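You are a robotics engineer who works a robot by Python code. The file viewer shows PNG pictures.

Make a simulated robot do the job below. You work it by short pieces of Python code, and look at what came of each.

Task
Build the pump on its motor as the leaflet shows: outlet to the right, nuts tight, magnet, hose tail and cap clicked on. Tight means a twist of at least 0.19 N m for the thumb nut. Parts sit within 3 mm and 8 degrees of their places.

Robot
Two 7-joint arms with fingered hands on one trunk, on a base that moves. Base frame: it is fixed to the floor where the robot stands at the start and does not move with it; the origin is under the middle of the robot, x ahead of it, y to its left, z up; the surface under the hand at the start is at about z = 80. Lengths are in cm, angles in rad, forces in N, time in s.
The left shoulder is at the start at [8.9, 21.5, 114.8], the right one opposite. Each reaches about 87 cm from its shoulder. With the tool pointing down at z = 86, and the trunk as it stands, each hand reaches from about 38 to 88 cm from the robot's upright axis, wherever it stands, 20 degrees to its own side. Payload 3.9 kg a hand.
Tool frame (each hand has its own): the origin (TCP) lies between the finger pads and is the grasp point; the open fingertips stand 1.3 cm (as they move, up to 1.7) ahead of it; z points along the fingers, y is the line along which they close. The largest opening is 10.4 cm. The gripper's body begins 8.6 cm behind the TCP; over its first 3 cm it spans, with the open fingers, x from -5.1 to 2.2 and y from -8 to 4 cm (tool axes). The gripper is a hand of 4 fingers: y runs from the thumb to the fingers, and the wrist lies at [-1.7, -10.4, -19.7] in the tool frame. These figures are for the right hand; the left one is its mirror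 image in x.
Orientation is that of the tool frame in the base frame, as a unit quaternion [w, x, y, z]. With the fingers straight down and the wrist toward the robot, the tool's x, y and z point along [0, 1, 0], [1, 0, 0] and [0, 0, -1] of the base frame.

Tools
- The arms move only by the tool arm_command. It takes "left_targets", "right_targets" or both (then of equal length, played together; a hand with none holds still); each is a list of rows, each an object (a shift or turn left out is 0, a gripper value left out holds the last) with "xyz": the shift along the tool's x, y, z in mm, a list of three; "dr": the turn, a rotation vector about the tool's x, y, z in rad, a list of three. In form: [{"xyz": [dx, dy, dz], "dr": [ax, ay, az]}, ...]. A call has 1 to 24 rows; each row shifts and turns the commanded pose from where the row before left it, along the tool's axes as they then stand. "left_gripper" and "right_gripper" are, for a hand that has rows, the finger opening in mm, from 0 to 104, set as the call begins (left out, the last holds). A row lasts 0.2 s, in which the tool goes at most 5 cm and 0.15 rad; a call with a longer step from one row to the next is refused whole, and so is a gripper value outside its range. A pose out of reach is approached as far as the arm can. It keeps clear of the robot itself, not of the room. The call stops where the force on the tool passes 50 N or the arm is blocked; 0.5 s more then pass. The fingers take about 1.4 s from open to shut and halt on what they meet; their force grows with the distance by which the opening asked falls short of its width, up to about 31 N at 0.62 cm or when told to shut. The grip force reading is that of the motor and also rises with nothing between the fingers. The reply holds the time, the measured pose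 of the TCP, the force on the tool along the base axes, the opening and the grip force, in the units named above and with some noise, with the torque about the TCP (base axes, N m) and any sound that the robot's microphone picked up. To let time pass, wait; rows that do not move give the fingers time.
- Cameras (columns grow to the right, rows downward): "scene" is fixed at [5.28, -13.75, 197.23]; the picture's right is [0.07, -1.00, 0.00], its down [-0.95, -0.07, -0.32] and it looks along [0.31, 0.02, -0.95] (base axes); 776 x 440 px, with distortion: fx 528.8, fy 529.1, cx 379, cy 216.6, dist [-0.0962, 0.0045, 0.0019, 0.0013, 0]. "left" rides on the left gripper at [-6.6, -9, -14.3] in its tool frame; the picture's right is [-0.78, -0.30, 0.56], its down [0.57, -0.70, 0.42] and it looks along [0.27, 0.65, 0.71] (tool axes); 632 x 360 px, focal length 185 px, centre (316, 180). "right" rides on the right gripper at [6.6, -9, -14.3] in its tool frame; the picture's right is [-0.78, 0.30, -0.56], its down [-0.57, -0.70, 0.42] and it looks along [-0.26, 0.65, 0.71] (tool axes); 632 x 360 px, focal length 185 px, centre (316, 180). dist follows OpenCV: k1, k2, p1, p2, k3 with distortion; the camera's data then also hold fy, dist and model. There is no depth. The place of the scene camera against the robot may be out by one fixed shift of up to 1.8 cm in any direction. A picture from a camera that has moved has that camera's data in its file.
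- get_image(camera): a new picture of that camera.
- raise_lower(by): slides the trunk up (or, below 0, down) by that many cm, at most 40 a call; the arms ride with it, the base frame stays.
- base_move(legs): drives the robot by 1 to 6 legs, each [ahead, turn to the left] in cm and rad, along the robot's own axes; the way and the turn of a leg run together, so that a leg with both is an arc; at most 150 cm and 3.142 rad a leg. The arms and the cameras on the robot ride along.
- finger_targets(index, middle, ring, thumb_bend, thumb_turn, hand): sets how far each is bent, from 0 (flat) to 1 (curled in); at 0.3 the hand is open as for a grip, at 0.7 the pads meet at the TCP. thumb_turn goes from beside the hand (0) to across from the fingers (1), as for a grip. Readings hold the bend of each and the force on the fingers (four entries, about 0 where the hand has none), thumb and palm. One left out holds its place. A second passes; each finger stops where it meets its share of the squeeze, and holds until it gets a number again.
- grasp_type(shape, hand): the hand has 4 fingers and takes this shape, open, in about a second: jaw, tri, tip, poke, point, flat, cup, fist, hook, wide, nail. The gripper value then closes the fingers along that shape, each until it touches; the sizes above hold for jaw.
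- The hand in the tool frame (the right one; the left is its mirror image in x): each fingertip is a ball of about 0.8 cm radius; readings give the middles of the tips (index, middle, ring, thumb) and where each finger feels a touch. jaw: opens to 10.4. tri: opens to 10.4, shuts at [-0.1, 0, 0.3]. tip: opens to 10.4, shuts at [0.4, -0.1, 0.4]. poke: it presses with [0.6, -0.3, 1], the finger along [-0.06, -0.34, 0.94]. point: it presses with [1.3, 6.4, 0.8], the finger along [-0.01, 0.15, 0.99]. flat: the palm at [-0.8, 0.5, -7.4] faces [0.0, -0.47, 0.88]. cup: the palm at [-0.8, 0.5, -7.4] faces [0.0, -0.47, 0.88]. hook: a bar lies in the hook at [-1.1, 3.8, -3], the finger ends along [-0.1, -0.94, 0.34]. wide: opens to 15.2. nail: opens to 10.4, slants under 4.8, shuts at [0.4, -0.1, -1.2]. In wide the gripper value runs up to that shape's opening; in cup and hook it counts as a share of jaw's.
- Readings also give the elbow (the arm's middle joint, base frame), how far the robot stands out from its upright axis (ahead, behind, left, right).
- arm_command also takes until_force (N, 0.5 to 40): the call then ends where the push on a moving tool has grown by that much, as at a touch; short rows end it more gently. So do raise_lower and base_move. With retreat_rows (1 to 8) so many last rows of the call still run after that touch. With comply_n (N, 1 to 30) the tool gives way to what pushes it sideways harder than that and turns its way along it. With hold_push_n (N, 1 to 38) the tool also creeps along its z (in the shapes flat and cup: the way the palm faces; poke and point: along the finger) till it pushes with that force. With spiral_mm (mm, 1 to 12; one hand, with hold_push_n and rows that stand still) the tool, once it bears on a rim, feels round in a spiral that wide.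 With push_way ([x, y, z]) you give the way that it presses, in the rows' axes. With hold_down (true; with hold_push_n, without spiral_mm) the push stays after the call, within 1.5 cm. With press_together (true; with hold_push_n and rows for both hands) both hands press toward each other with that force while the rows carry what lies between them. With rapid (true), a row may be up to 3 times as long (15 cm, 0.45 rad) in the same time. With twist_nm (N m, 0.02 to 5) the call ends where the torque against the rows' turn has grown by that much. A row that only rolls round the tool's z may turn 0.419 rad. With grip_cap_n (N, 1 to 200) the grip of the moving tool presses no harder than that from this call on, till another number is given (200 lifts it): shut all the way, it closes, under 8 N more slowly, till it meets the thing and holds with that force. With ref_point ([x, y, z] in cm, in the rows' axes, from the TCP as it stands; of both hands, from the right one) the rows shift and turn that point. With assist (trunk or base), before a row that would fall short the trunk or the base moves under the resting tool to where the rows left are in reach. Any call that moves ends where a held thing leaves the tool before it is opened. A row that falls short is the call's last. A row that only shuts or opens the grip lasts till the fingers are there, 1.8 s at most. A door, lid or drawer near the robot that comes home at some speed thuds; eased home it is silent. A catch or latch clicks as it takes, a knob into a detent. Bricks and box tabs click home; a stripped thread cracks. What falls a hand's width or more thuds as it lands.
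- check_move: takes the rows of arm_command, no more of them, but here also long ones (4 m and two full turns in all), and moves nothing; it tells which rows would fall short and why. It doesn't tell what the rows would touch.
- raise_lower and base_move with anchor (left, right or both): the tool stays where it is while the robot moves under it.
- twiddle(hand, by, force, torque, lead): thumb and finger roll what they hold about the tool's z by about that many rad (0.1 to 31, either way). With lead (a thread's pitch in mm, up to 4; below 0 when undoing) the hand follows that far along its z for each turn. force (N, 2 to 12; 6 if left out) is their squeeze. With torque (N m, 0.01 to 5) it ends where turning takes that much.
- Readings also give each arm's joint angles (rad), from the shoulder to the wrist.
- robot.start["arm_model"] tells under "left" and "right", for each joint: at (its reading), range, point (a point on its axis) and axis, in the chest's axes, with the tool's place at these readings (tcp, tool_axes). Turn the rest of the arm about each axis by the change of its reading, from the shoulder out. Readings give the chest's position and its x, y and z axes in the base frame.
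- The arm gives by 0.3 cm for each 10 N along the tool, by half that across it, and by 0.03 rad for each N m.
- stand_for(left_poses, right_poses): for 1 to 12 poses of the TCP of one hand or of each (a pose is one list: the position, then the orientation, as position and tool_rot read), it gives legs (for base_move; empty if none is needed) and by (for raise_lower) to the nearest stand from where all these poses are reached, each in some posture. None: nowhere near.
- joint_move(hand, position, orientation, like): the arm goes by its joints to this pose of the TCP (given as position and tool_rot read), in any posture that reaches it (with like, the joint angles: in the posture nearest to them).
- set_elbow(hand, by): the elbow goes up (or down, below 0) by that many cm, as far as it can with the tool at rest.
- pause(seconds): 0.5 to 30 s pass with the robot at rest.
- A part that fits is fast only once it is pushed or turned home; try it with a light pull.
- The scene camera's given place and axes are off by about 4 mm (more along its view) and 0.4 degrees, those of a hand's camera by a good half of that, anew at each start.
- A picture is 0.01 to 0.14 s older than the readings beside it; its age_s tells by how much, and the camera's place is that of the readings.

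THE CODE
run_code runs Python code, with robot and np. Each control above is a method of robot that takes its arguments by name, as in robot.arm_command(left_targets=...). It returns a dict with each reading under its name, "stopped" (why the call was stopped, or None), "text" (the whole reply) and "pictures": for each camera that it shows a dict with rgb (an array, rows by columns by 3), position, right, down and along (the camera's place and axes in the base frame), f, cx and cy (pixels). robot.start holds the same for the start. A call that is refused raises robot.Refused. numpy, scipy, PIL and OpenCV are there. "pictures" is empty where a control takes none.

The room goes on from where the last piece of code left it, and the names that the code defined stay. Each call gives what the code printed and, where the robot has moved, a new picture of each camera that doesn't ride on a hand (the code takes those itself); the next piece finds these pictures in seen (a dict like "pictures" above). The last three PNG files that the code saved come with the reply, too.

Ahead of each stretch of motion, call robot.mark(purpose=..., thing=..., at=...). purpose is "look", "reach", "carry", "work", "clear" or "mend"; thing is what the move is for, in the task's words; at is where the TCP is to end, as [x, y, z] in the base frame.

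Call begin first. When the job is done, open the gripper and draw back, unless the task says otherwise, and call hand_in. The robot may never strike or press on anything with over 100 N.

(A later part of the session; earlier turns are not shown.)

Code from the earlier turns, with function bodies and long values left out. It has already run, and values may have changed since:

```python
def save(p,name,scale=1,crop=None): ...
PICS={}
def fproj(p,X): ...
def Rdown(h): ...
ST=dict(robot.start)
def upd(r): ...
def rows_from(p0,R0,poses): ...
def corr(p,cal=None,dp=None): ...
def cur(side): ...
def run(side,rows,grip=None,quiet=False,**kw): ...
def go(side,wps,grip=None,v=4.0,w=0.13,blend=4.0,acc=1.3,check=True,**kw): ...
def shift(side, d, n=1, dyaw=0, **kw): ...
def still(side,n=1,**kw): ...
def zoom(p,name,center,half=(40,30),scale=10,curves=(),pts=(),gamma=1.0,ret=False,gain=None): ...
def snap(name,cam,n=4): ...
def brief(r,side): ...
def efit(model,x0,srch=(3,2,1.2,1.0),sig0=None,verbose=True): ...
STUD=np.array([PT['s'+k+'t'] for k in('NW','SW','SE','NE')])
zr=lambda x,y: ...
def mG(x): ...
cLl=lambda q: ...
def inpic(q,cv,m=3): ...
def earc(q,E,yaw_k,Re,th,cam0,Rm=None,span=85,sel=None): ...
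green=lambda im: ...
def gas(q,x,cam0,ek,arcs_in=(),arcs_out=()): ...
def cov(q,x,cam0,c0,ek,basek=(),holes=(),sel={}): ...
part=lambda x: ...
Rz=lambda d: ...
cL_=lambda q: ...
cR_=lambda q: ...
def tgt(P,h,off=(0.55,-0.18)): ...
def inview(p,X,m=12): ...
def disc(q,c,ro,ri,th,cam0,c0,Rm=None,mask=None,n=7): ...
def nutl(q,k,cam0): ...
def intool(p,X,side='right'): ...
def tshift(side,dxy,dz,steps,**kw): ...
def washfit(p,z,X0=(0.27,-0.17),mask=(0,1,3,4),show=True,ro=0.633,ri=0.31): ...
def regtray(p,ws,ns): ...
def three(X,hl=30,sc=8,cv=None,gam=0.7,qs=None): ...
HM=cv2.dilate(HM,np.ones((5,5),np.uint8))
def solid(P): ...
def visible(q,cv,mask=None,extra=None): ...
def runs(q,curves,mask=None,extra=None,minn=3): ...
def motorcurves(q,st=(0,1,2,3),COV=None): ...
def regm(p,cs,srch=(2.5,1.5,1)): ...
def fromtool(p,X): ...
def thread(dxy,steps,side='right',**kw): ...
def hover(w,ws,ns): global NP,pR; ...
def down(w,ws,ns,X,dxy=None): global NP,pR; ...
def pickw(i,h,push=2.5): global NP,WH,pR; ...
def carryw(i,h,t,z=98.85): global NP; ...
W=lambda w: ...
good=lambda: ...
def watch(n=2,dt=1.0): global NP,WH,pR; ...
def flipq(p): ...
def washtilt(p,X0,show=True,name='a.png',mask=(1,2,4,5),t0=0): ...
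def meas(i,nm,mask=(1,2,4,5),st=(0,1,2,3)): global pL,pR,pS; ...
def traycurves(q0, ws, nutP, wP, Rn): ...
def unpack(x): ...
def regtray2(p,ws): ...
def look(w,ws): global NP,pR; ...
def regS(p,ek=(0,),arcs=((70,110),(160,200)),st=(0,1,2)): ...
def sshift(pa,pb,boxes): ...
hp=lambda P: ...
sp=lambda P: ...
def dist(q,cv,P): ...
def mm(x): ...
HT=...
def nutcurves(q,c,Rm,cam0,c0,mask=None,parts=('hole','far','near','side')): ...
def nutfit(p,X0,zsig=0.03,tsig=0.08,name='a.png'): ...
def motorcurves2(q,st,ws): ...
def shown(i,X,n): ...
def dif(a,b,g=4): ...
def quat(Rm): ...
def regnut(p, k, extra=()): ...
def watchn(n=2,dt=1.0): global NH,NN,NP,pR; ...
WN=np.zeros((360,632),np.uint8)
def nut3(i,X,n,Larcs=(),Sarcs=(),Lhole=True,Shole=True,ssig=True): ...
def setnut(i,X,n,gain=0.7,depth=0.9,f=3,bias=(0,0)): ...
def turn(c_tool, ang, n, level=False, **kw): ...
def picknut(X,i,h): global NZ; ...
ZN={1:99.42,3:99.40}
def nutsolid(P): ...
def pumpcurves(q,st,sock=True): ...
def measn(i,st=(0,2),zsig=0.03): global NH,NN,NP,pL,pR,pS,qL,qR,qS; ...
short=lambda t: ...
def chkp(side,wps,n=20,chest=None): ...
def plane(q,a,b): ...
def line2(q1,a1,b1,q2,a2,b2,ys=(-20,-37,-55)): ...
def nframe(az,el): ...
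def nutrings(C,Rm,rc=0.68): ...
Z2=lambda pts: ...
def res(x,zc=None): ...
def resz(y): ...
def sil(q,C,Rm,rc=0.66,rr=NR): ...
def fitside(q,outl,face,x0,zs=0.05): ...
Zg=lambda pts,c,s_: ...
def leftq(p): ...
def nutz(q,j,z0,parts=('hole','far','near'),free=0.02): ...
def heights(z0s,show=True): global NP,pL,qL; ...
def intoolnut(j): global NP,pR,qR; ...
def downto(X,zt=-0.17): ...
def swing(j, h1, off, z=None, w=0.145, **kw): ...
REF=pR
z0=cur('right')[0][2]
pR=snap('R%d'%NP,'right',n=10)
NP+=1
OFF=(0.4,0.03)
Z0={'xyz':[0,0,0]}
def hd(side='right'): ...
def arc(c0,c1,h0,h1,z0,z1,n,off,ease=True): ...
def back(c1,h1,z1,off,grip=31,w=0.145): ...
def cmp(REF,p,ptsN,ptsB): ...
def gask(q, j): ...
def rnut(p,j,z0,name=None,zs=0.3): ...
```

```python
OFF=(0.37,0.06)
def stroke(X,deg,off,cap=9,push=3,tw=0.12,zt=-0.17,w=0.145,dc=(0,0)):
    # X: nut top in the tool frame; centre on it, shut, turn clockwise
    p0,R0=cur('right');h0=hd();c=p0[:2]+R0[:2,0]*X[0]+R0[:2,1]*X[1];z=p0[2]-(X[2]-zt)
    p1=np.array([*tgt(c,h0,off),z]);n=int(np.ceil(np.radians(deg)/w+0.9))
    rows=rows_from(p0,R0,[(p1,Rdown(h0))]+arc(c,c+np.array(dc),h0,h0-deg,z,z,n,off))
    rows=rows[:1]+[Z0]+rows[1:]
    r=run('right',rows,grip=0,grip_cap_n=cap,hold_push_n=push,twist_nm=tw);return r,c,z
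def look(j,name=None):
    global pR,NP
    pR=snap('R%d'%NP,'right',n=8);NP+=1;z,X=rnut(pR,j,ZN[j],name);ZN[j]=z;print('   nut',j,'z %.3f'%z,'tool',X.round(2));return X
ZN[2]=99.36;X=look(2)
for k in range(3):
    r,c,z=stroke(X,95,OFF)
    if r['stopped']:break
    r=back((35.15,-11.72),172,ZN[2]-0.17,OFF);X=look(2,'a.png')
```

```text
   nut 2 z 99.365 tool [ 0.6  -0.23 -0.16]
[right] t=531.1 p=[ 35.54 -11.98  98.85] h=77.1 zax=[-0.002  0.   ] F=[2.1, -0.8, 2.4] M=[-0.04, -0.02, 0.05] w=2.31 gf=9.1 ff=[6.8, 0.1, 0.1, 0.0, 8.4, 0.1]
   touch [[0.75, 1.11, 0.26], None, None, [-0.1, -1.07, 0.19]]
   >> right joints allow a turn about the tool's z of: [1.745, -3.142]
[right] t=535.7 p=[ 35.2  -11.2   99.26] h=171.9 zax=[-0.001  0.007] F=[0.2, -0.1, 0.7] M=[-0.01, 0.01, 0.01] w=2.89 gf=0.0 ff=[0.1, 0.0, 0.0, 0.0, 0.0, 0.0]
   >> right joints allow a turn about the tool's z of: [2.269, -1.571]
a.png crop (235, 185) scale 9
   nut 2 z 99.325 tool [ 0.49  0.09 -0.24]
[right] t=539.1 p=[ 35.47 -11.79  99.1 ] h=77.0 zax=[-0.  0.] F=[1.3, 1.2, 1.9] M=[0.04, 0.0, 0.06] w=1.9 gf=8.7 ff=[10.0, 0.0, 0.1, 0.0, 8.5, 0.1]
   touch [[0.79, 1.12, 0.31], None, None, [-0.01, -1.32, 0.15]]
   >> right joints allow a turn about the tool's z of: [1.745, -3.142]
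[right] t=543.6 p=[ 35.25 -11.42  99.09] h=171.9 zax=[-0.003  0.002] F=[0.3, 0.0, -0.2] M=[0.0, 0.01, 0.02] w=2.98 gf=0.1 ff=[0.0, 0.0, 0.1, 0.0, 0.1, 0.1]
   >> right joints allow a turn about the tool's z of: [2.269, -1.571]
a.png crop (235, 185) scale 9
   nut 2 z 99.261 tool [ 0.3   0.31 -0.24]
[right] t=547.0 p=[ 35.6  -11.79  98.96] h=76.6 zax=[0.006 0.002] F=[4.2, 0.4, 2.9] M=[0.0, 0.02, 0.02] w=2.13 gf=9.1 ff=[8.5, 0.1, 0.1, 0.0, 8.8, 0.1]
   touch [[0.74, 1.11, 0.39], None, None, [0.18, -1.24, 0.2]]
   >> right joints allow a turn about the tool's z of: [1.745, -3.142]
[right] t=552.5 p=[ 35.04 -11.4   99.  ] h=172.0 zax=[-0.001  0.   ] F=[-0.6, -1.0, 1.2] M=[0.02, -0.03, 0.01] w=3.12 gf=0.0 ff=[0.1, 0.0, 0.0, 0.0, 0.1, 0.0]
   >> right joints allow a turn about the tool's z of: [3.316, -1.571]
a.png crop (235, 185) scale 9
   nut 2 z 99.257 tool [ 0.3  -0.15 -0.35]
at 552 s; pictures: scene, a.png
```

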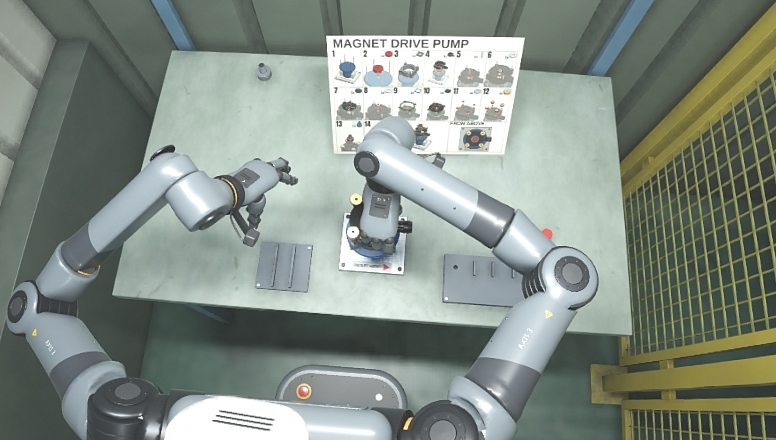

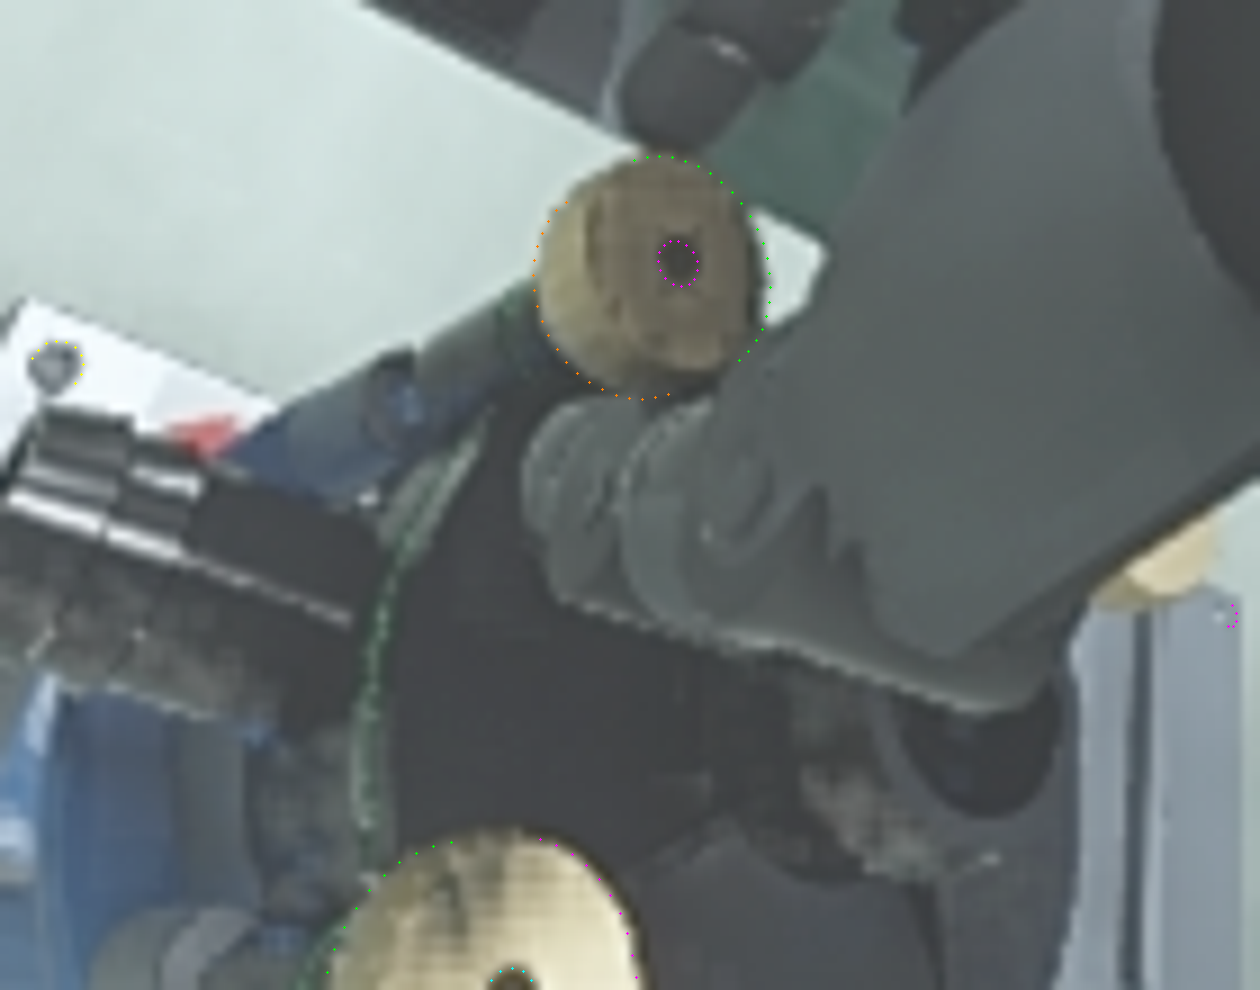

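```python
def rollrows(deg,off,w=0.145):
    n=int(np.ceil(abs(np.radians(deg))/w+0.9));ps=arc((0,0),(0,0),0,-deg,0,0,n,off)
    return rows_from(np.array([*tgt((0,0),0,off),0]),Rdown(0),ps)
def stroke(X,deg,off=None,cap=9,push=3,tw=0.12,zt=-0.2,w=0.145,gain=0.85):
    off=OFF if off is None else off
    d=np.array([X[0]-off[0],X[1]-off[1],X[2]-zt])*gain
    rows=[{'xyz':[float(v*10) for v in d]},Z0]+rollrows(deg,off,w)
    return run('right',rows,grip=0,grip_cap_n=cap,hold_push_n=push,twist_nm=tw)
def back(deg,off=None,grip=33,up=0.15):
    off=OFF if off is None else off
    rows=rollrows(-deg,off)
    for k in range(4): rows[k]['xyz'][2]-=up*10/4
    return run('right',[Z0]+rows,grip=grip,quiet=True)
def rundown(j,X,deg,nmax):
    for k in range(nmax):
        r=stroke(X,deg)
        if r['stopped']:return r,X
        r=back(deg)
        if r['stopped']:brief(r,'right');return r,X
        X=look(j,'a.png')
        if abs(X[0]-OFF[0])>0.6 or abs(X[1]-OFF[1])>0.6 or abs(X[2]+0.2)>0.5: print('off');return r,X
    return r,X
r,X=rundown(2,X,95,6)
```

```text
[right] t=555.9 p=[ 35.45 -11.75  98.91] h=77.2 zax=[ 0.    -0.001] F=[1.4, 1.5, 2.7] M=[0.0, 0.02, 0.01] w=2.02 gf=8.7 ff=[9.1, 0.1, 0.0, 0.0, 7.7, 0.0]
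   touch [[0.62, 0.96, 0.36], None, None, [-0.06, -1.2, 0.19]]
   >> right joints allow a turn about the tool's z of: [1.745, -3.142]
a.png crop (235, 185) scale 9
   nut 2 z 99.262 tool [ 0.2  -0.08 -0.41]
[right] t=567.0 p=[ 35.55 -11.81  98.74] h=77.0 zax=[-0.003 -0.006] F=[2.5, -1.7, 3.2] M=[0.01, 0.05, 0.03] w=1.74 gf=9.1 ff=[7.5, 0.0, 0.0, 0.0, 7.9, 0.1]
   touch [[0.79, 1.05, 0.37], None, None, [0.04, -1.13, 0.33]]
   >> right joints allow a turn about the tool's z of: [1.745, -3.142]
a.png crop (235, 185) scale 9
   nut 2 z 99.256 tool [ 0.34  0.04 -0.4 ]
[right] t=576.8 p=[ 35.33 -11.7   98.73] h=77.0 zax=[0.001 0.   ] F=[0.7, 0.5, 0.1] M=[0.0, 0.01, 0.0] w=1.78 gf=4.3 ff=[2.0, 0.0, 0.0, 0.0, 1.9, 0.1]
   touch [[0.75, 0.97, 0.41], None, None, [-0.04, -1.28, 0.21]]
   >> right joints allow a turn about the tool's z of: [1.745, -3.142]
a.png crop (235, 185) scale 9
   nut 2 z 99.244 tool [ 0.42  0.02 -0.36]
[right] t=584.3 p=[ 35.41 -11.75  98.8 ] h=77.2 zax=[-0.002 -0.005] F=[-1.6, 2.1, 0.4] M=[-0.09, -0.11, 0.0] w=1.19 gf=9.0 ff=[9.5, 0.1, 0.0, 0.0, 8.2, 0.0]
   touch [[0.73, 0.94, 0.43], None, None, [-0.24, -1.32, 0.18]]
   >> right joints allow a turn about the tool's z of: [1.745, -3.142]
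a.png crop (235, 185) scale 9
   nut 2 z 99.227 tool [ 0.24  0.07 -0.39]
[right] t=592.1 p=[ 35.35 -11.73  98.77] h=77.0 zax=[ 0.002 -0.008] F=[-1.4, 1.9, 0.6] M=[-0.03, -0.03, -0.02] w=1.09 gf=9.0 ff=[8.9, 0.1, 0.0, 0.1, 8.0, 0.1]
   touch [[0.74, 0.98, 0.41], None, None, [-0.17, -1.29, 0.15]]
   >> right joints allow a turn about the tool's z of: [1.745, -3.142]
a.png crop (235, 185) scale 9
   nut 2 z 99.199 tool [ 0.36  0.03 -0.29]
[right] t=601.1 p=[ 35.8  -11.75  99.23] h=77.0 zax=[ 0.006 -0.005] F=[7.2, 0.3, 2.8] M=[-0.01, -0.01, 0.06] w=1.76 gf=9.2 ff=[6.1, 0.0, 0.1, 0.0, 8.6, 0.0]
   touch [[0.82, 1.06, 0.29], None, None, [-0.07, -1.02, 0.2]]
   >> right joints allow a turn about the tool's z of: [1.745, -3.142]
a.png crop (235, 185) scale 9
   nut 2 z 99.181 tool [0.42 0.   0.05]
at 606 s; pictures: scene, a.png
```

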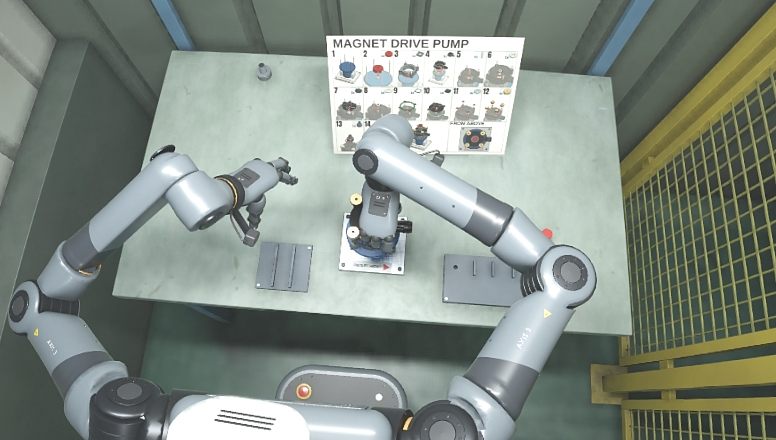

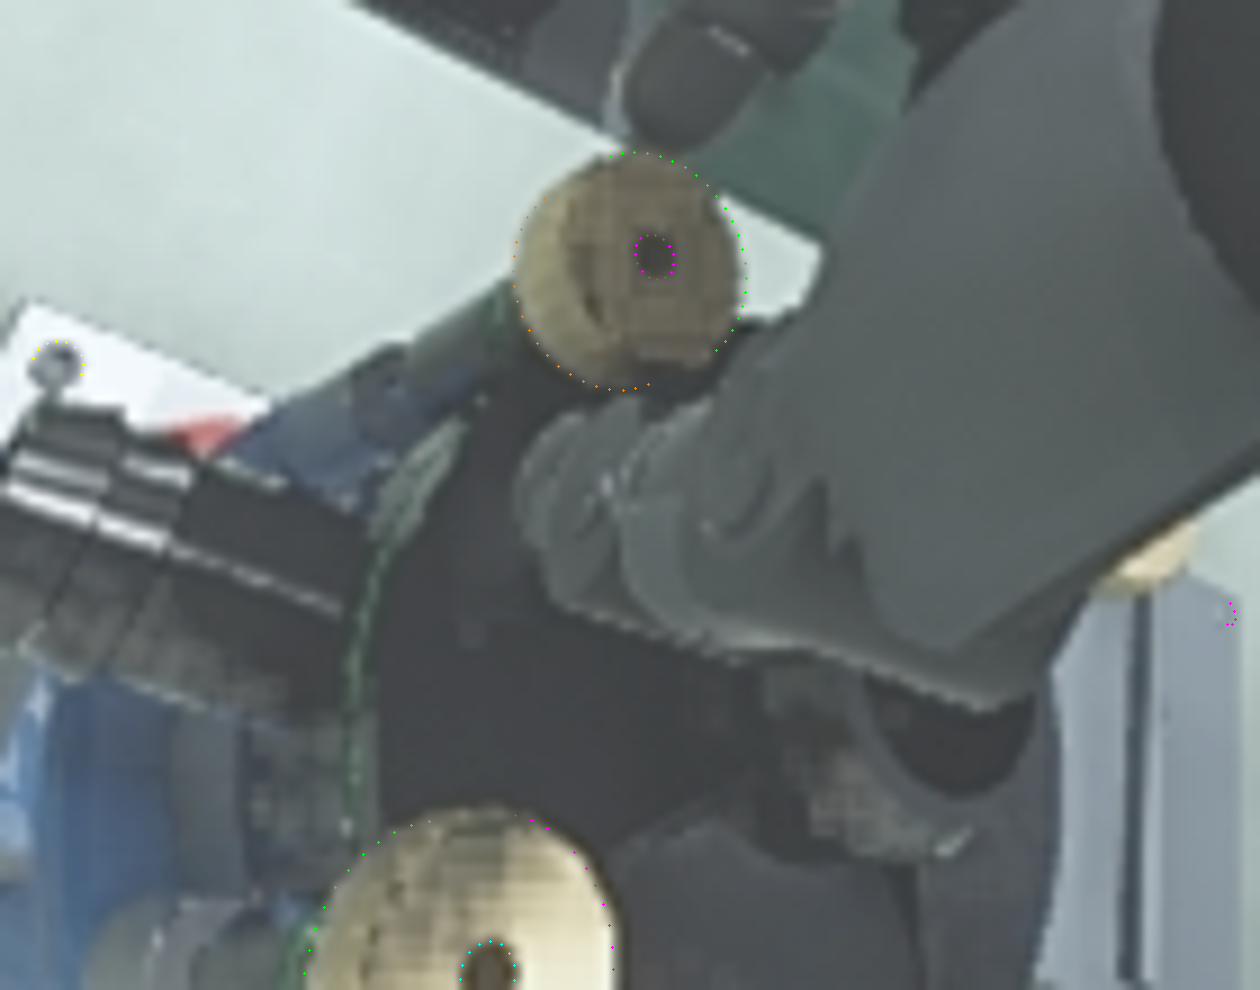

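```python
p0=cur('right')[0];t=tgt((35.15,-11.72),135,(0.6,0.0))
robot.mark(purpose='reach',thing='thumb nut (fingertip on its top)',at=[*t,100.4])
r=go('right',[(p0[0],p0[1],101.2,170),(t[0],t[1],102.8,135)],v=1.5,w=0.14,acc=0.8,blend=1.0)
r=upd(robot.grasp_type(shape='poke',hand='right'));brief(r,'right');print(ST['right_fingertips'],ST['right_bend'])
pR=snap('R%d'%NP,'right',n=10);NP+=1;save(pR,'r.png',2)
hs=heights({0:99.4,1:99.4,2:99.2,3:99.4})
```

```text
[right] t=607.8 p=[ 35.61 -11.34 102.76] h=134.9 zax=[0.003 0.003] F=[0.2, -0.7, 0.1] M=[0.01, 0.0, 0.0] w=3.3 gf=0.1 ff=[0.0, 0.1, 0.0, 0.0, 0.0, 0.0]
   >> right joints allow a turn about the tool's z of: [1.571, -2.094]
[right] t=609.4 p=[ 35.6  -11.4  102.77] h=134.9 zax=[0.003 0.003] F=[0.2, 0.2, 0.7] M=[-0.01, 0.01, 0.02] w=0.0 gf=0.2 ff=[0.0, 0.0, 0.1, 0.0, 0.0, 0.0]
[[0.6, -0.49, 0.14], [-1.08, -0.33, -4.43], [-2.97, -0.74, -5.1], [1.71, 0.18, -3.28]] [0.73, 0.92, 0.93, 1.0, 0.85]
0 [ 0.027  0.024 99.402]
1 [ 0.004  0.006 99.352]
2 [ 0.01   0.001 99.137]
3 [ 0.023  0.014 99.378]
b.png crop (370, 53) scale 10
at 609 s; pictures: scene, r.png, b.png
```

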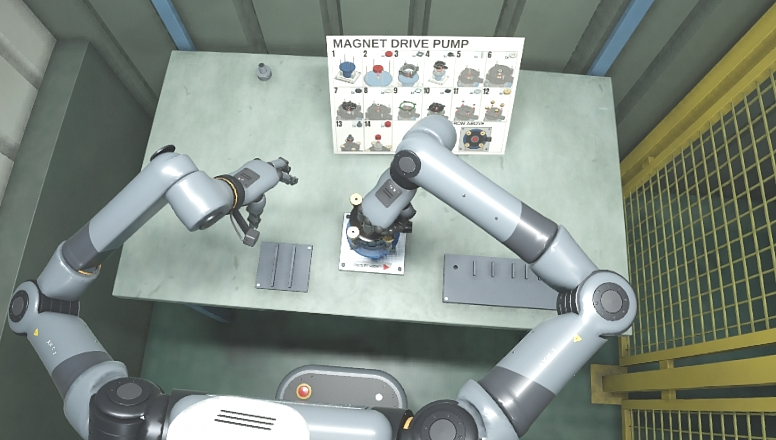

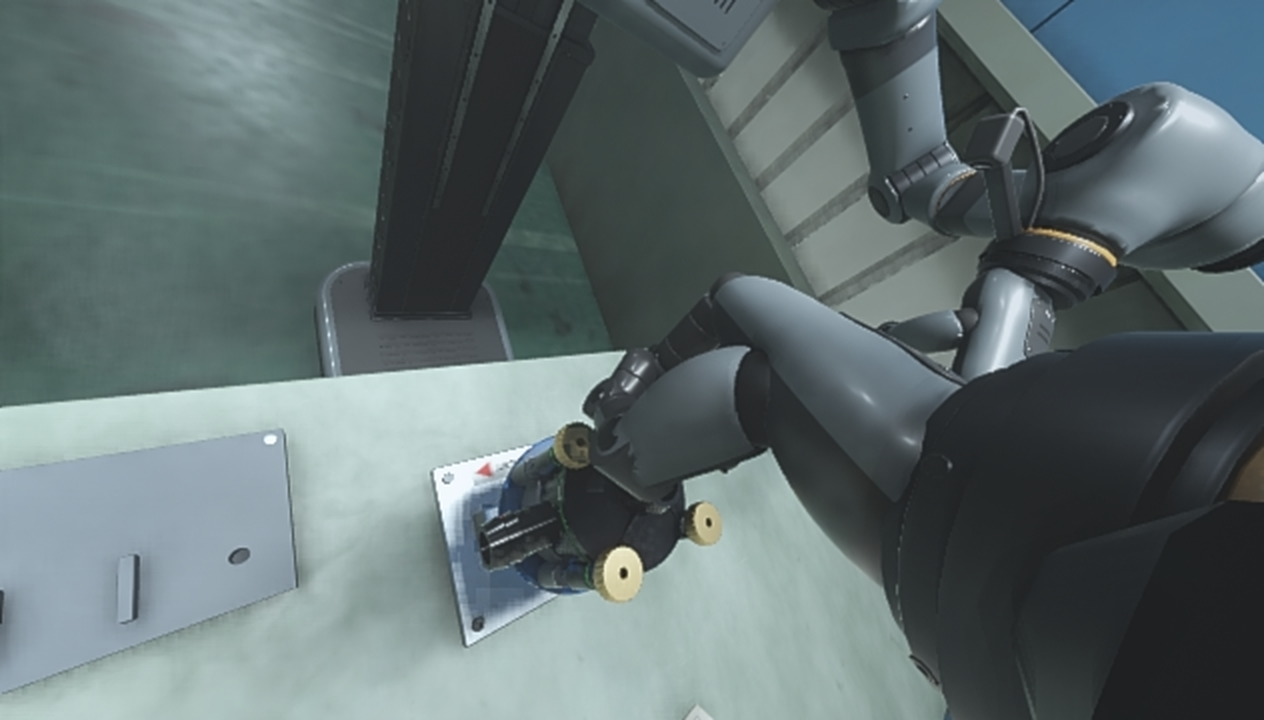

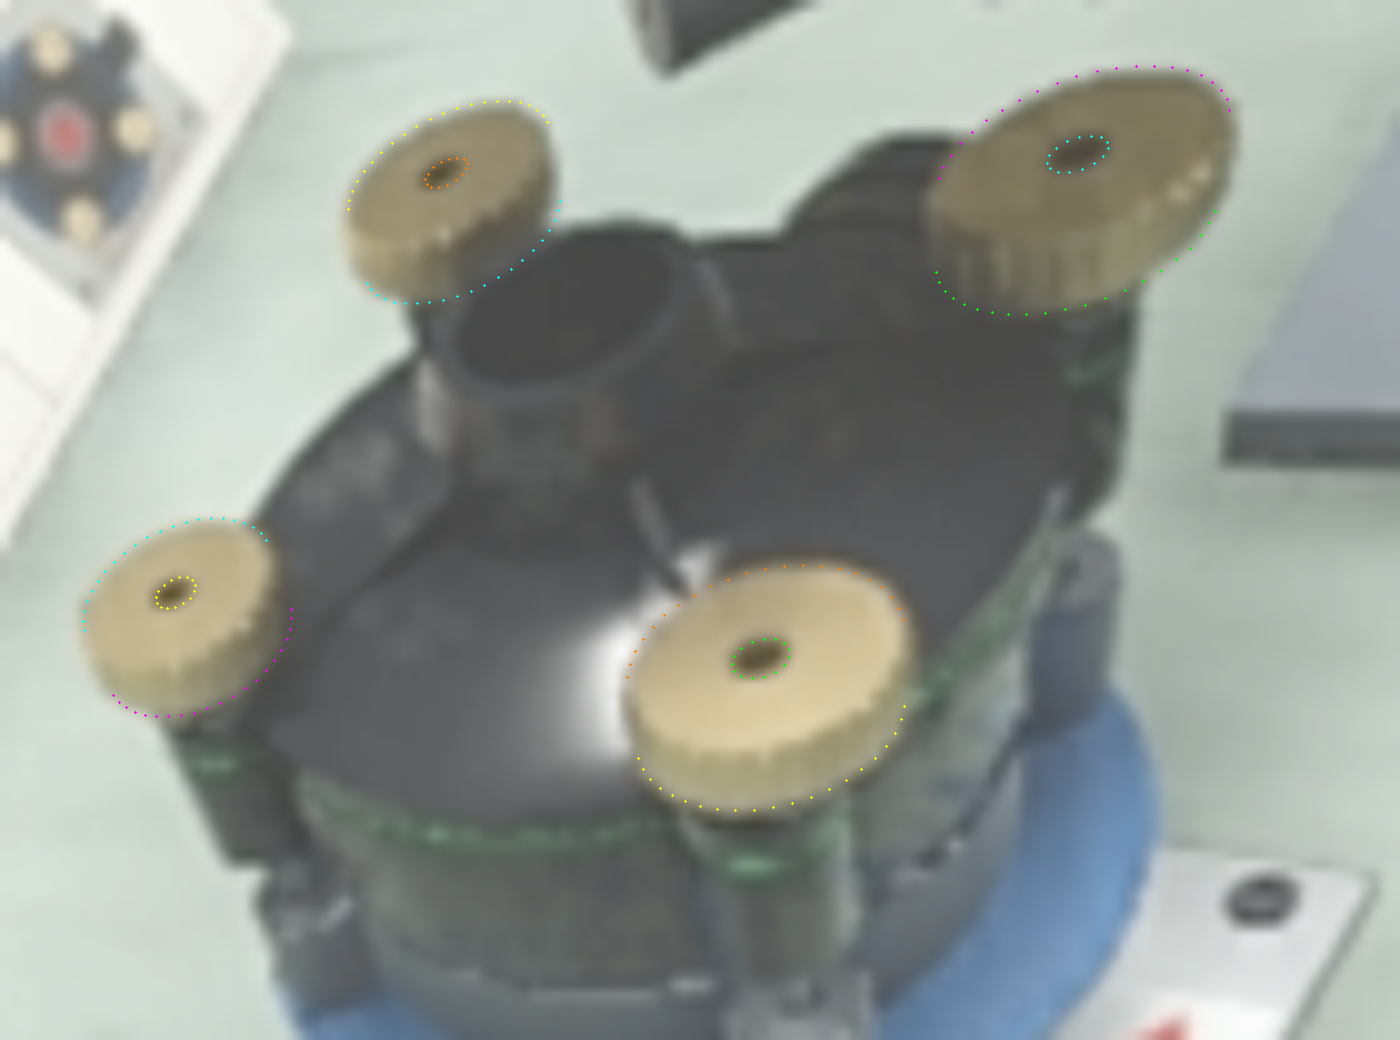

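```python
ZN.update({0:99.40,1:99.37,2:99.15,3:99.38})
BALL=np.array([0.55,-0.41]);RB=np.array([-0.08,0.04])   # ball in the tool frame; bias of the readings
def pokepos(j,a,r_=0.75,h=135):
    return tgt(STUD[j][:2]+RB+r_*np.array([np.cos(np.radians(a)),np.sin(np.radians(a))]),h,BALL)
t=pokepos(2,-45)
r=go('right',[(t[0],t[1],102.0,135),(t[0],t[1],100.7,135)],v=1.2,acc=0.6,blend=0.5)
X=look(2,'a.png')
p0,R0=cur('right');e=R0[:2,0]*(BALL[0]-X[0])+R0[:2,1]*(BALL[1]-X[1]);print('ball from axis',e,np.linalg.norm(e))
```

```text
[right] t=610.5 p=[ 35.83 -11.53 100.78] h=134.9 zax=[0.004 0.004] F=[-1.0, -0.2, 0.4] M=[-0.02, -0.01, 0.02] w=0.0 gf=0.1 ff=[0.1, 0.1, 0.0, 0.0, 0.0, 0.1]
   >> right joints allow a turn about the tool's z of: [1.571, -2.094]
a.png crop (235, 185) scale 9
   nut 2 z 99.151 tool [0.55 0.4  1.53]
ball from axis [ 0.574 -0.568] 0.8070899735939105
at 610 s; pictures: scene, a.png
```

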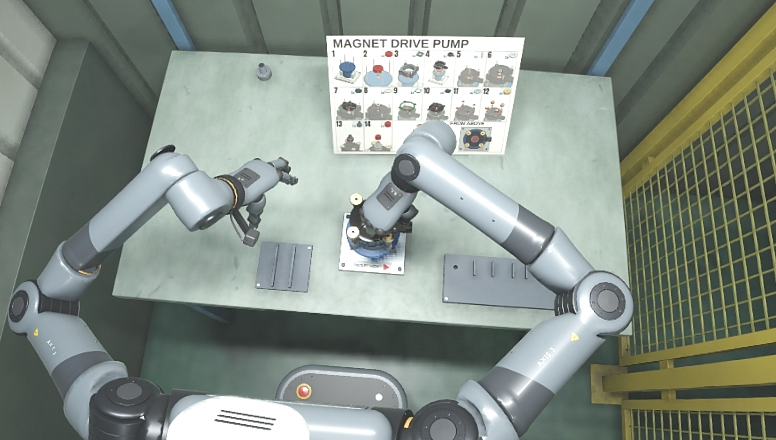

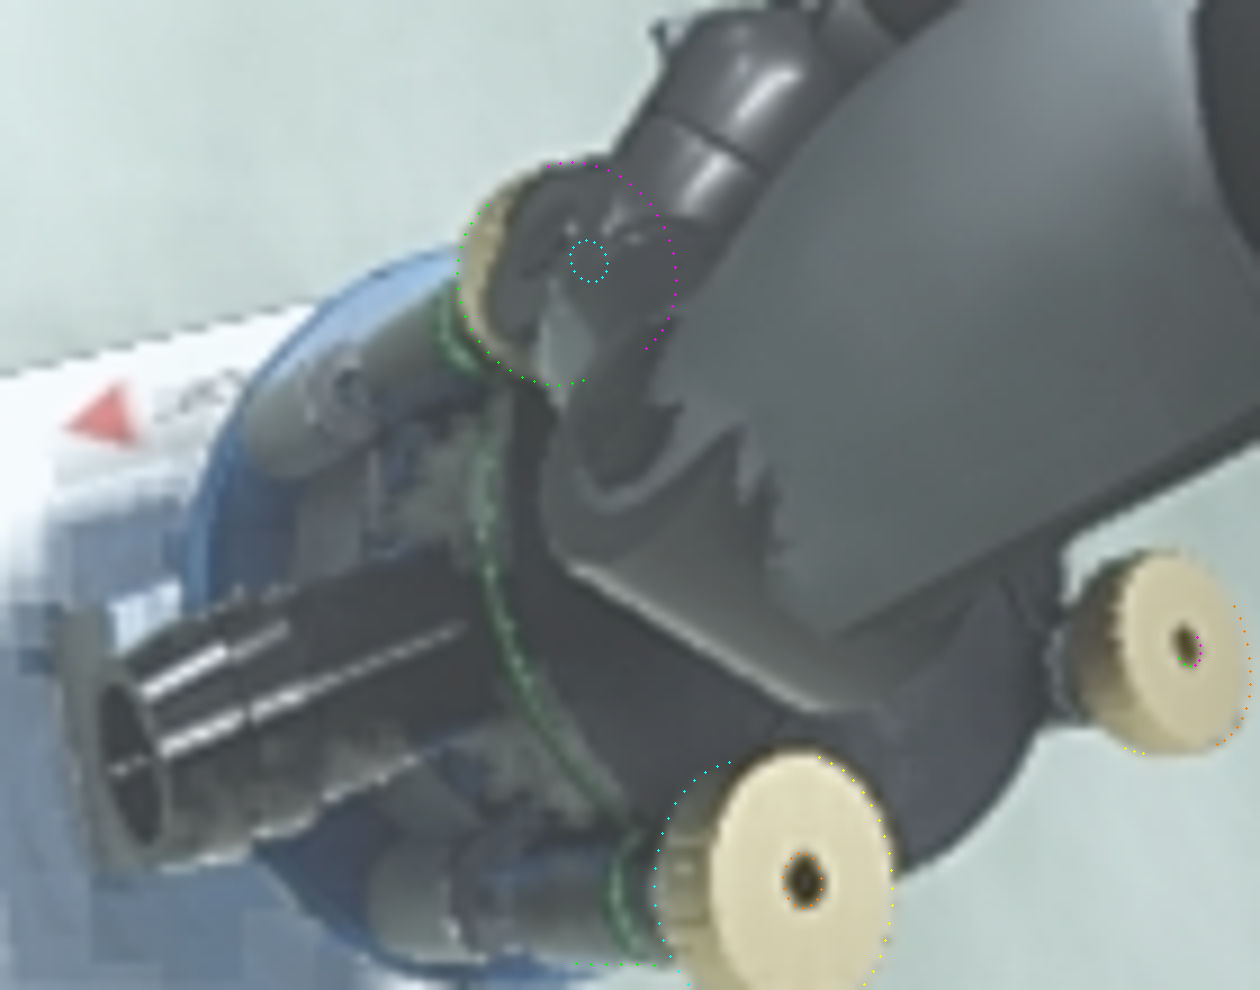

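```python
def orbit(e,turns,r_=0.76,n=12,push=4,**kw):
    # e: where the ball is now, from the nut's axis (base xy)
    R0=cur('right')[1];a0=np.arctan2(e[1],e[0]);N=int(round(turns*n));prev=np.array(e,float);rows=[]
    for k in range(1,N+1):
        a=a0-2*np.pi*k/n;q=r_*np.array([np.cos(a),np.sin(a)]);d=R0.T@np.r_[q-prev,0]*10;prev=q
        rows.append({'xyz':[float(d[0]),float(d[1]),0.0]})
    r=run('right',rows,hold_push_n=push,push_way=[0,0,1],**kw);return r,prev
r=tshift('right',(0,0),0,[0.2,0.4,0.55,0.7,0.85],until_force=2.5);print(ST['right_fingertips'])
robot.mark(purpose='work',thing='thumb nut (spin it down with a fingertip)',at=list(cur('right')[0]-[0,0,0.2]))
hs=heights({2:99.15},show=False)
r,e=orbit(e,1);print(ST['right_fingertips'])
hs=heights({1:99.37,2:99.08})
```

```text
[right] t=612.0 p=[ 35.8  -11.71  99.8 ] h=134.9 zax=[0.004 0.001] F=[0.6, -1.3, 1.0] M=[0.0, -0.01, -0.01] w=0.0 gf=0.1 ff=[1.1, 0.0, 0.0, 0.0, 0.0, 0.0]
   touch [[0.58, -0.85, 0.59], None, None, None]
   >> right joints allow a turn about the tool's z of: [1.571, -2.094]
[[0.66, -1.1, -0.22], [-1.14, -0.44, -4.59], [-3.01, -0.74, -5.32], [1.7, -0.32, -3.39]]
2 [ 0.008  0.002 99.144]
[right] t=614.9 p=[ 35.39 -11.15 100.29] h=135.5 zax=[-0.004  0.003] F=[-5.7, 5.0, 1.2] M=[0.07, 0.05, -0.05] w=0.0 gf=0.0 ff=[7.0, 0.1, 0.0, 0.0, 0.1, 0.0]
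   touch [[0.68, 0.91, 1.01], None, None, None]
   >> right joints allow a turn about the tool's z of: [1.571, -2.094]
[[0.75, 1.29, 0.74], [-1.14, -0.44, -4.59], [-3.01, -0.74, -5.32], [0.7, -0.34, -3.98]]
1 [ 0.019  0.011 99.377]
2 [ 0.002  0.002 99.127]
b.png crop (370, 53) scale 10
at 615 s; pictures: scene, b.png
```

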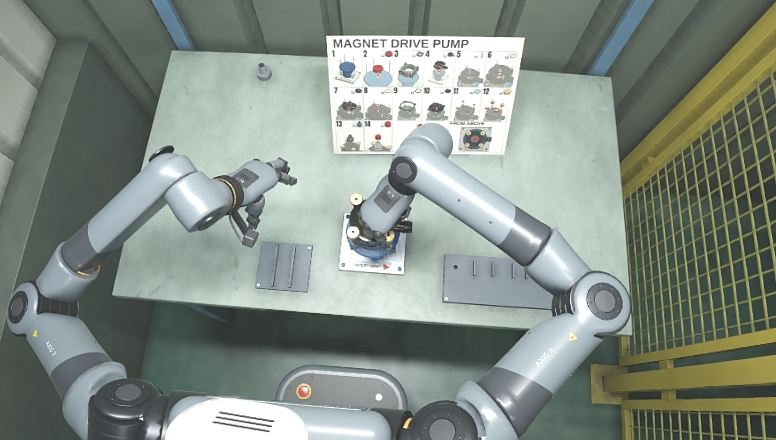

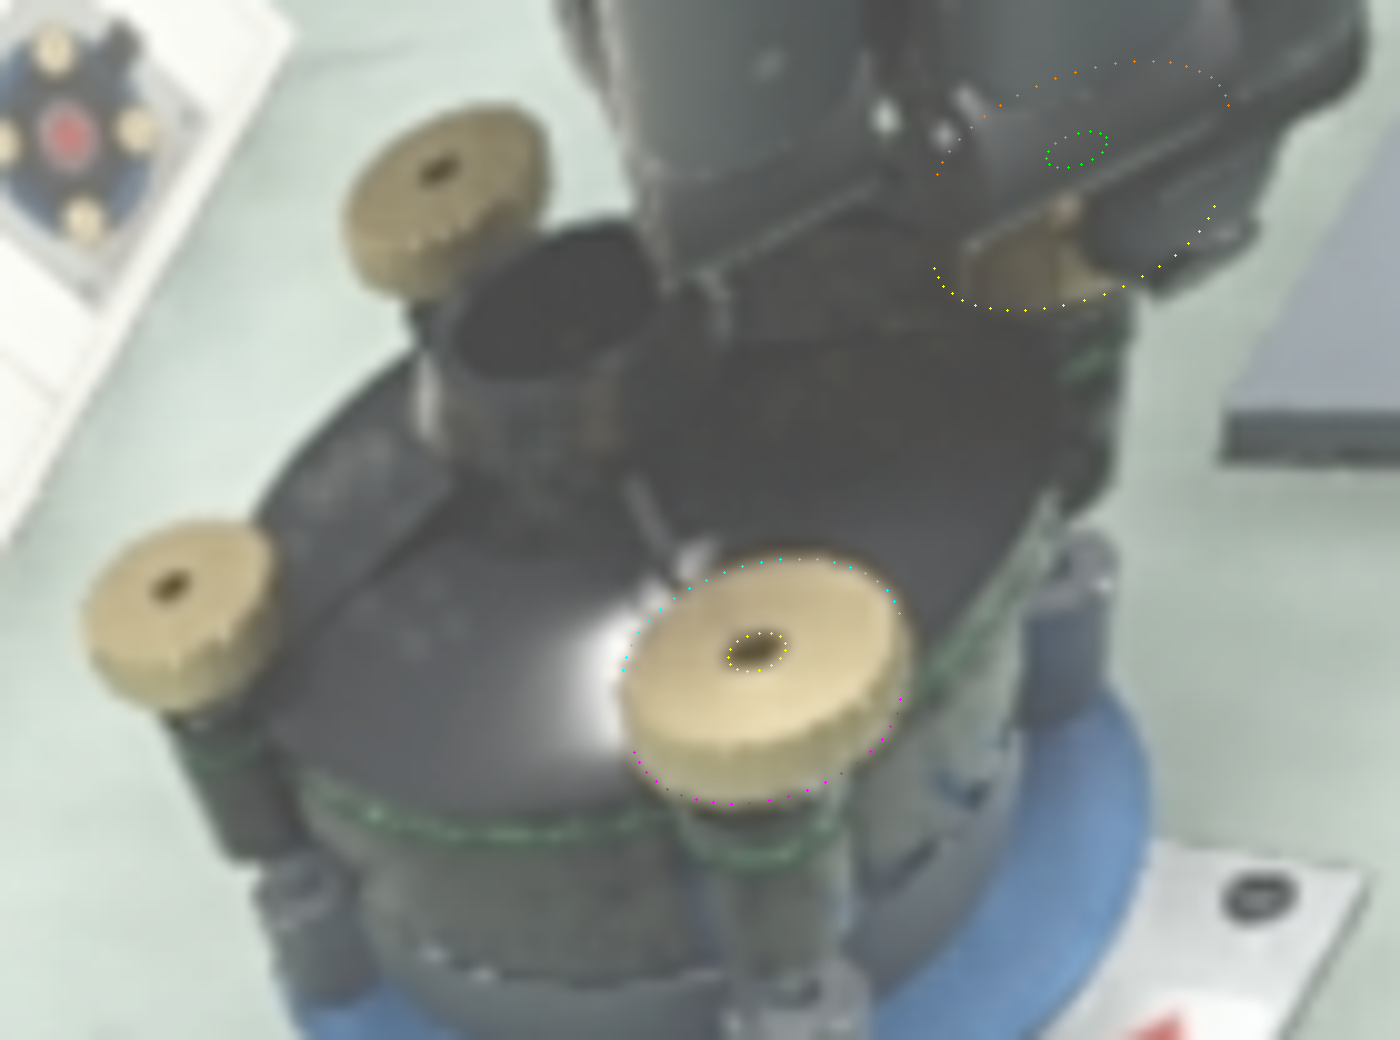

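```python
robot.mark(purpose='mend',thing='thumb nut (fingertip slid off its top)',at=[35.3,-11.2,102.8])
p0=cur('right')[0]
r=go('right',[(p0[0]-0.45,p0[1]+0.45,p0[2]+0.9,135),(p0[0]-0.2,p0[1]+0.1,102.9,140)],v=1.0,acc=0.6,blend=0.5)
hs=heights({0:99.4,1:99.37,2:99.12,3:99.38})
p=PICS['LL148'];q=leftq(p);R147=PICS['R147'];tp,Rt=R147['tcp'],R147['Rt'];print(tp,R147['tips'])
cv=[]
for z in(0.4,-0.6,-1.6,-2.6):cv.append(np.array([tp+Rt@[0.4,y,z] for y in np.arange(-5,5.1,1)]))
zoom(q,'a.png',tp+[0,0,1],half=(60,38),scale=12,gamma=0.6,curves=cv)
```

```text
[right] t=616.2 p=[ 35.51 -11.41 102.84] h=139.5 zax=[ 0.004 -0.001] F=[-0.3, 0.3, 0.5] M=[-0.02, 0.0, 0.0] w=0.0 gf=0.0 ff=[0.1, 0.0, 0.0, 0.0, 0.1, 0.0]
   >> right joints allow a turn about the tool's z of: [1.571, -2.094]
0 [ 0.027  0.023 99.396]
1 [ 0.004  0.005 99.342]
2 [ 0.009  0.001 99.127]
3 [ 0.024  0.015 99.371]
b.png crop (370, 53) scale 10
[ 35.516 -11.663 100.663] [[ 0.7   0.45  0.39]
 [-1.12 -0.3  -5.32]
 [-2.98 -0.58 -6.12]
 [-0.09 -1.29  0.36]]
a.png crop (415, 9) scale 12
at 616 s; pictures: scene, b.png, a.png
```

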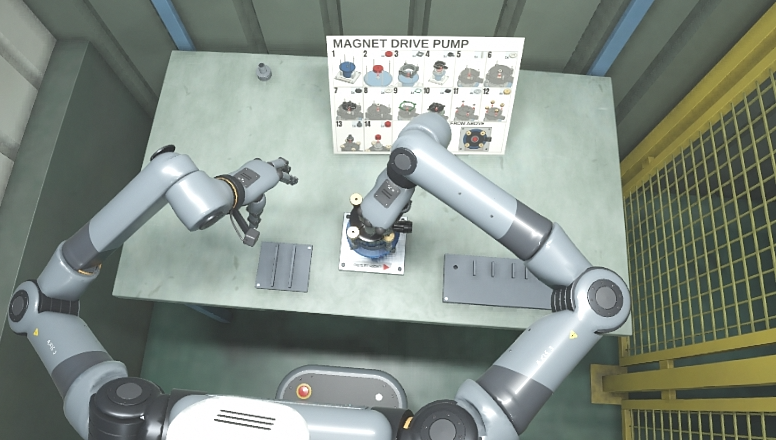

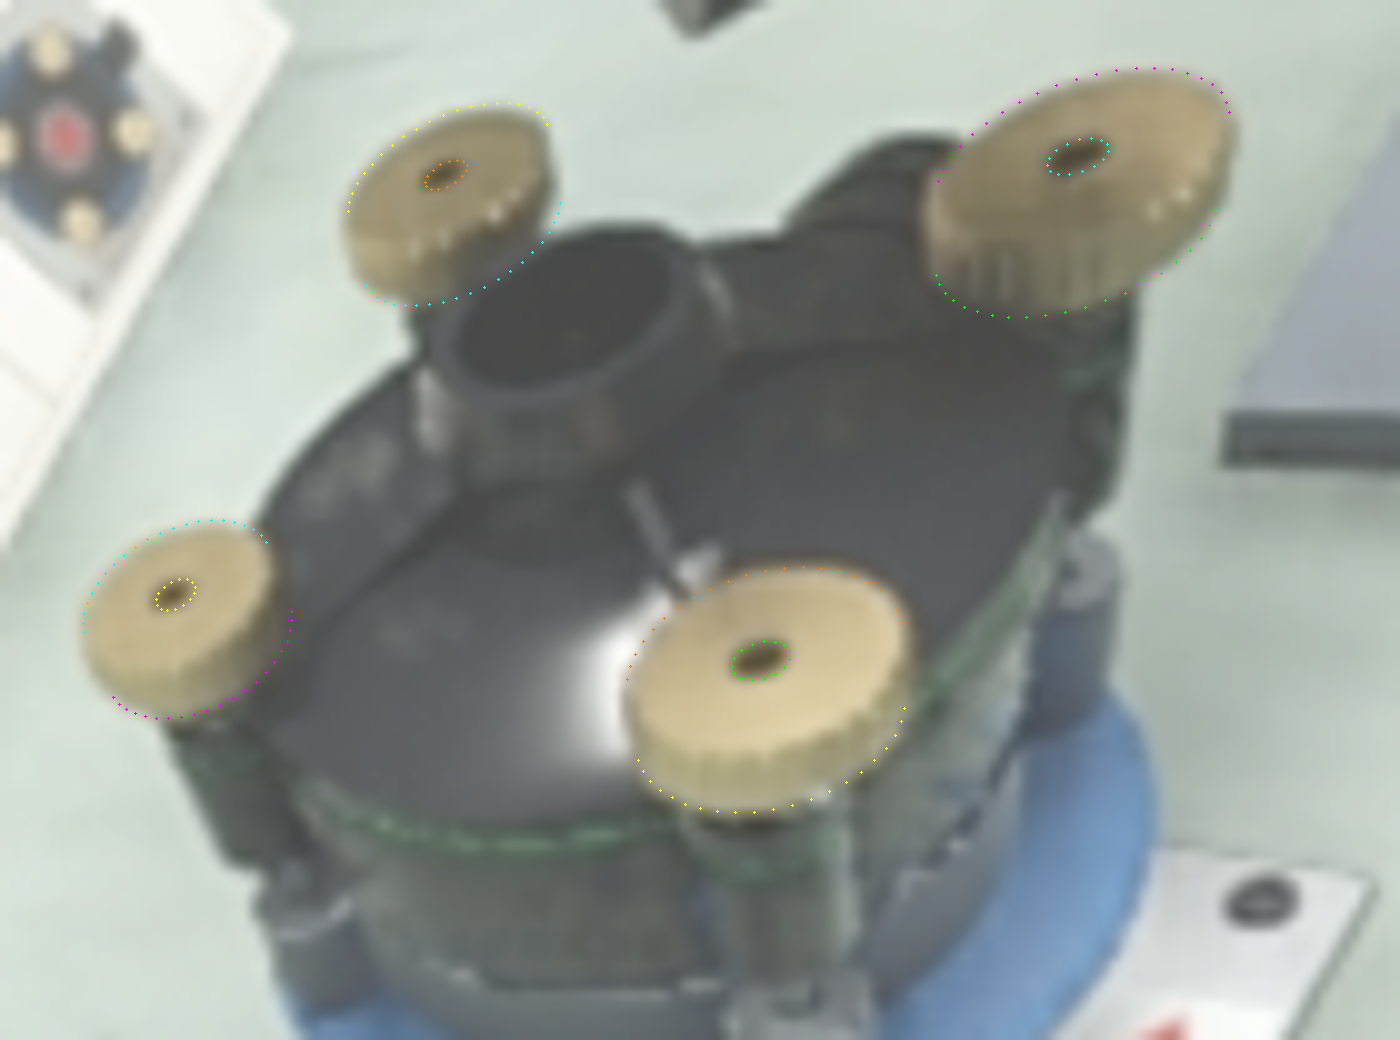

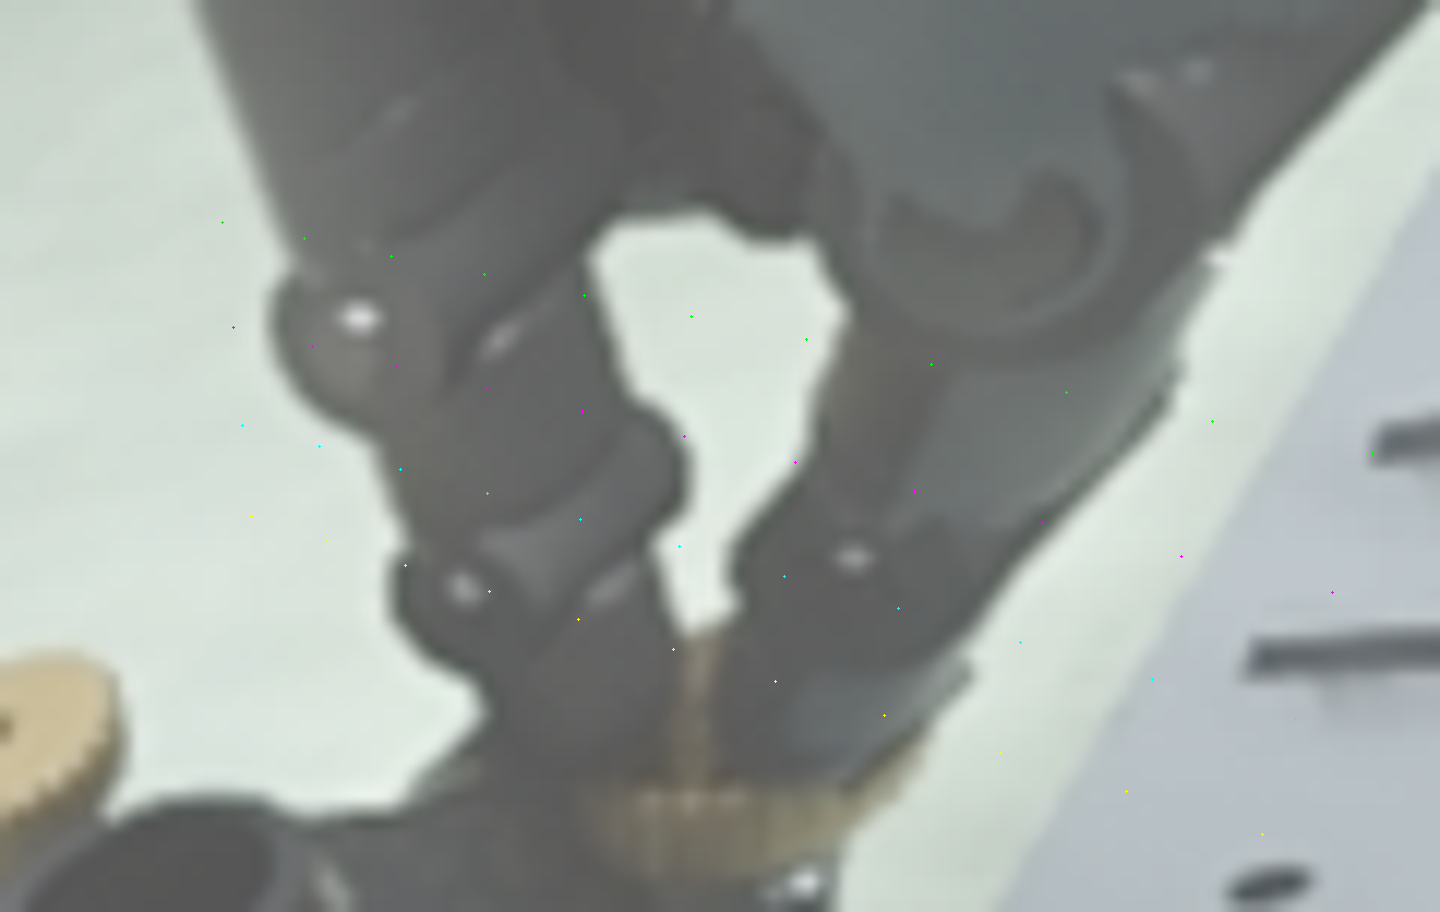

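```python
ZN.update({2:99.14})
def nutpose(j,h,dz=0,zt=-0.2): return (*tgt(STUD[j][:2]+RB,h,OFF),ZN[j]+zt+dz,h)
robot.mark(purpose='reach',thing='thumb nut',at=list(nutpose(2,184)[:3]))
r=upd(robot.grasp_type(shape='tip',hand='right'))
r=go('right',[nutpose(2,170,3.2),nutpose(2,184,1.9)],grip=33,v=1.0,w=0.11,acc=0.6,blend=0.5)
X=look(2,'a.png')
r=downto(X,-0.22);X=look(2,'b.png')
```

```text
[right] t=619.3 p=[ 35.09 -11.4  100.88] h=-175.8 zax=[ 0.    -0.001] F=[0.0, 0.2, -0.3] M=[0.0, -0.02, 0.0] w=3.32 gf=0.0 ff=[0.0, 0.0, 0.0, 0.0, 0.0, 0.1]
   >> right joints allow a turn about the tool's z of: [2.269, -1.222]
a.png crop (235, 185) scale 9
   nut 2 z 99.214 tool [0.28 0.19 1.5 ]
[right] t=620.6 p=[ 35.06 -11.31  99.31] h=-175.9 zax=[ 0.004 -0.001] F=[0.5, -2.0, 10.2] M=[0.01, -0.29, -0.05] w=3.37 gf=0.0 ff=[0.0, 0.0, 0.0, 0.0, 0.0, 0.1]
   >> right joints allow a turn about the tool's z of: [2.269, -1.222]
b.png crop (235, 185) scale 9
   nut 2 z 99.187 tool [ 0.34  0.04 -0.01]
at 621 s; pictures: scene, a.png, b.png
```

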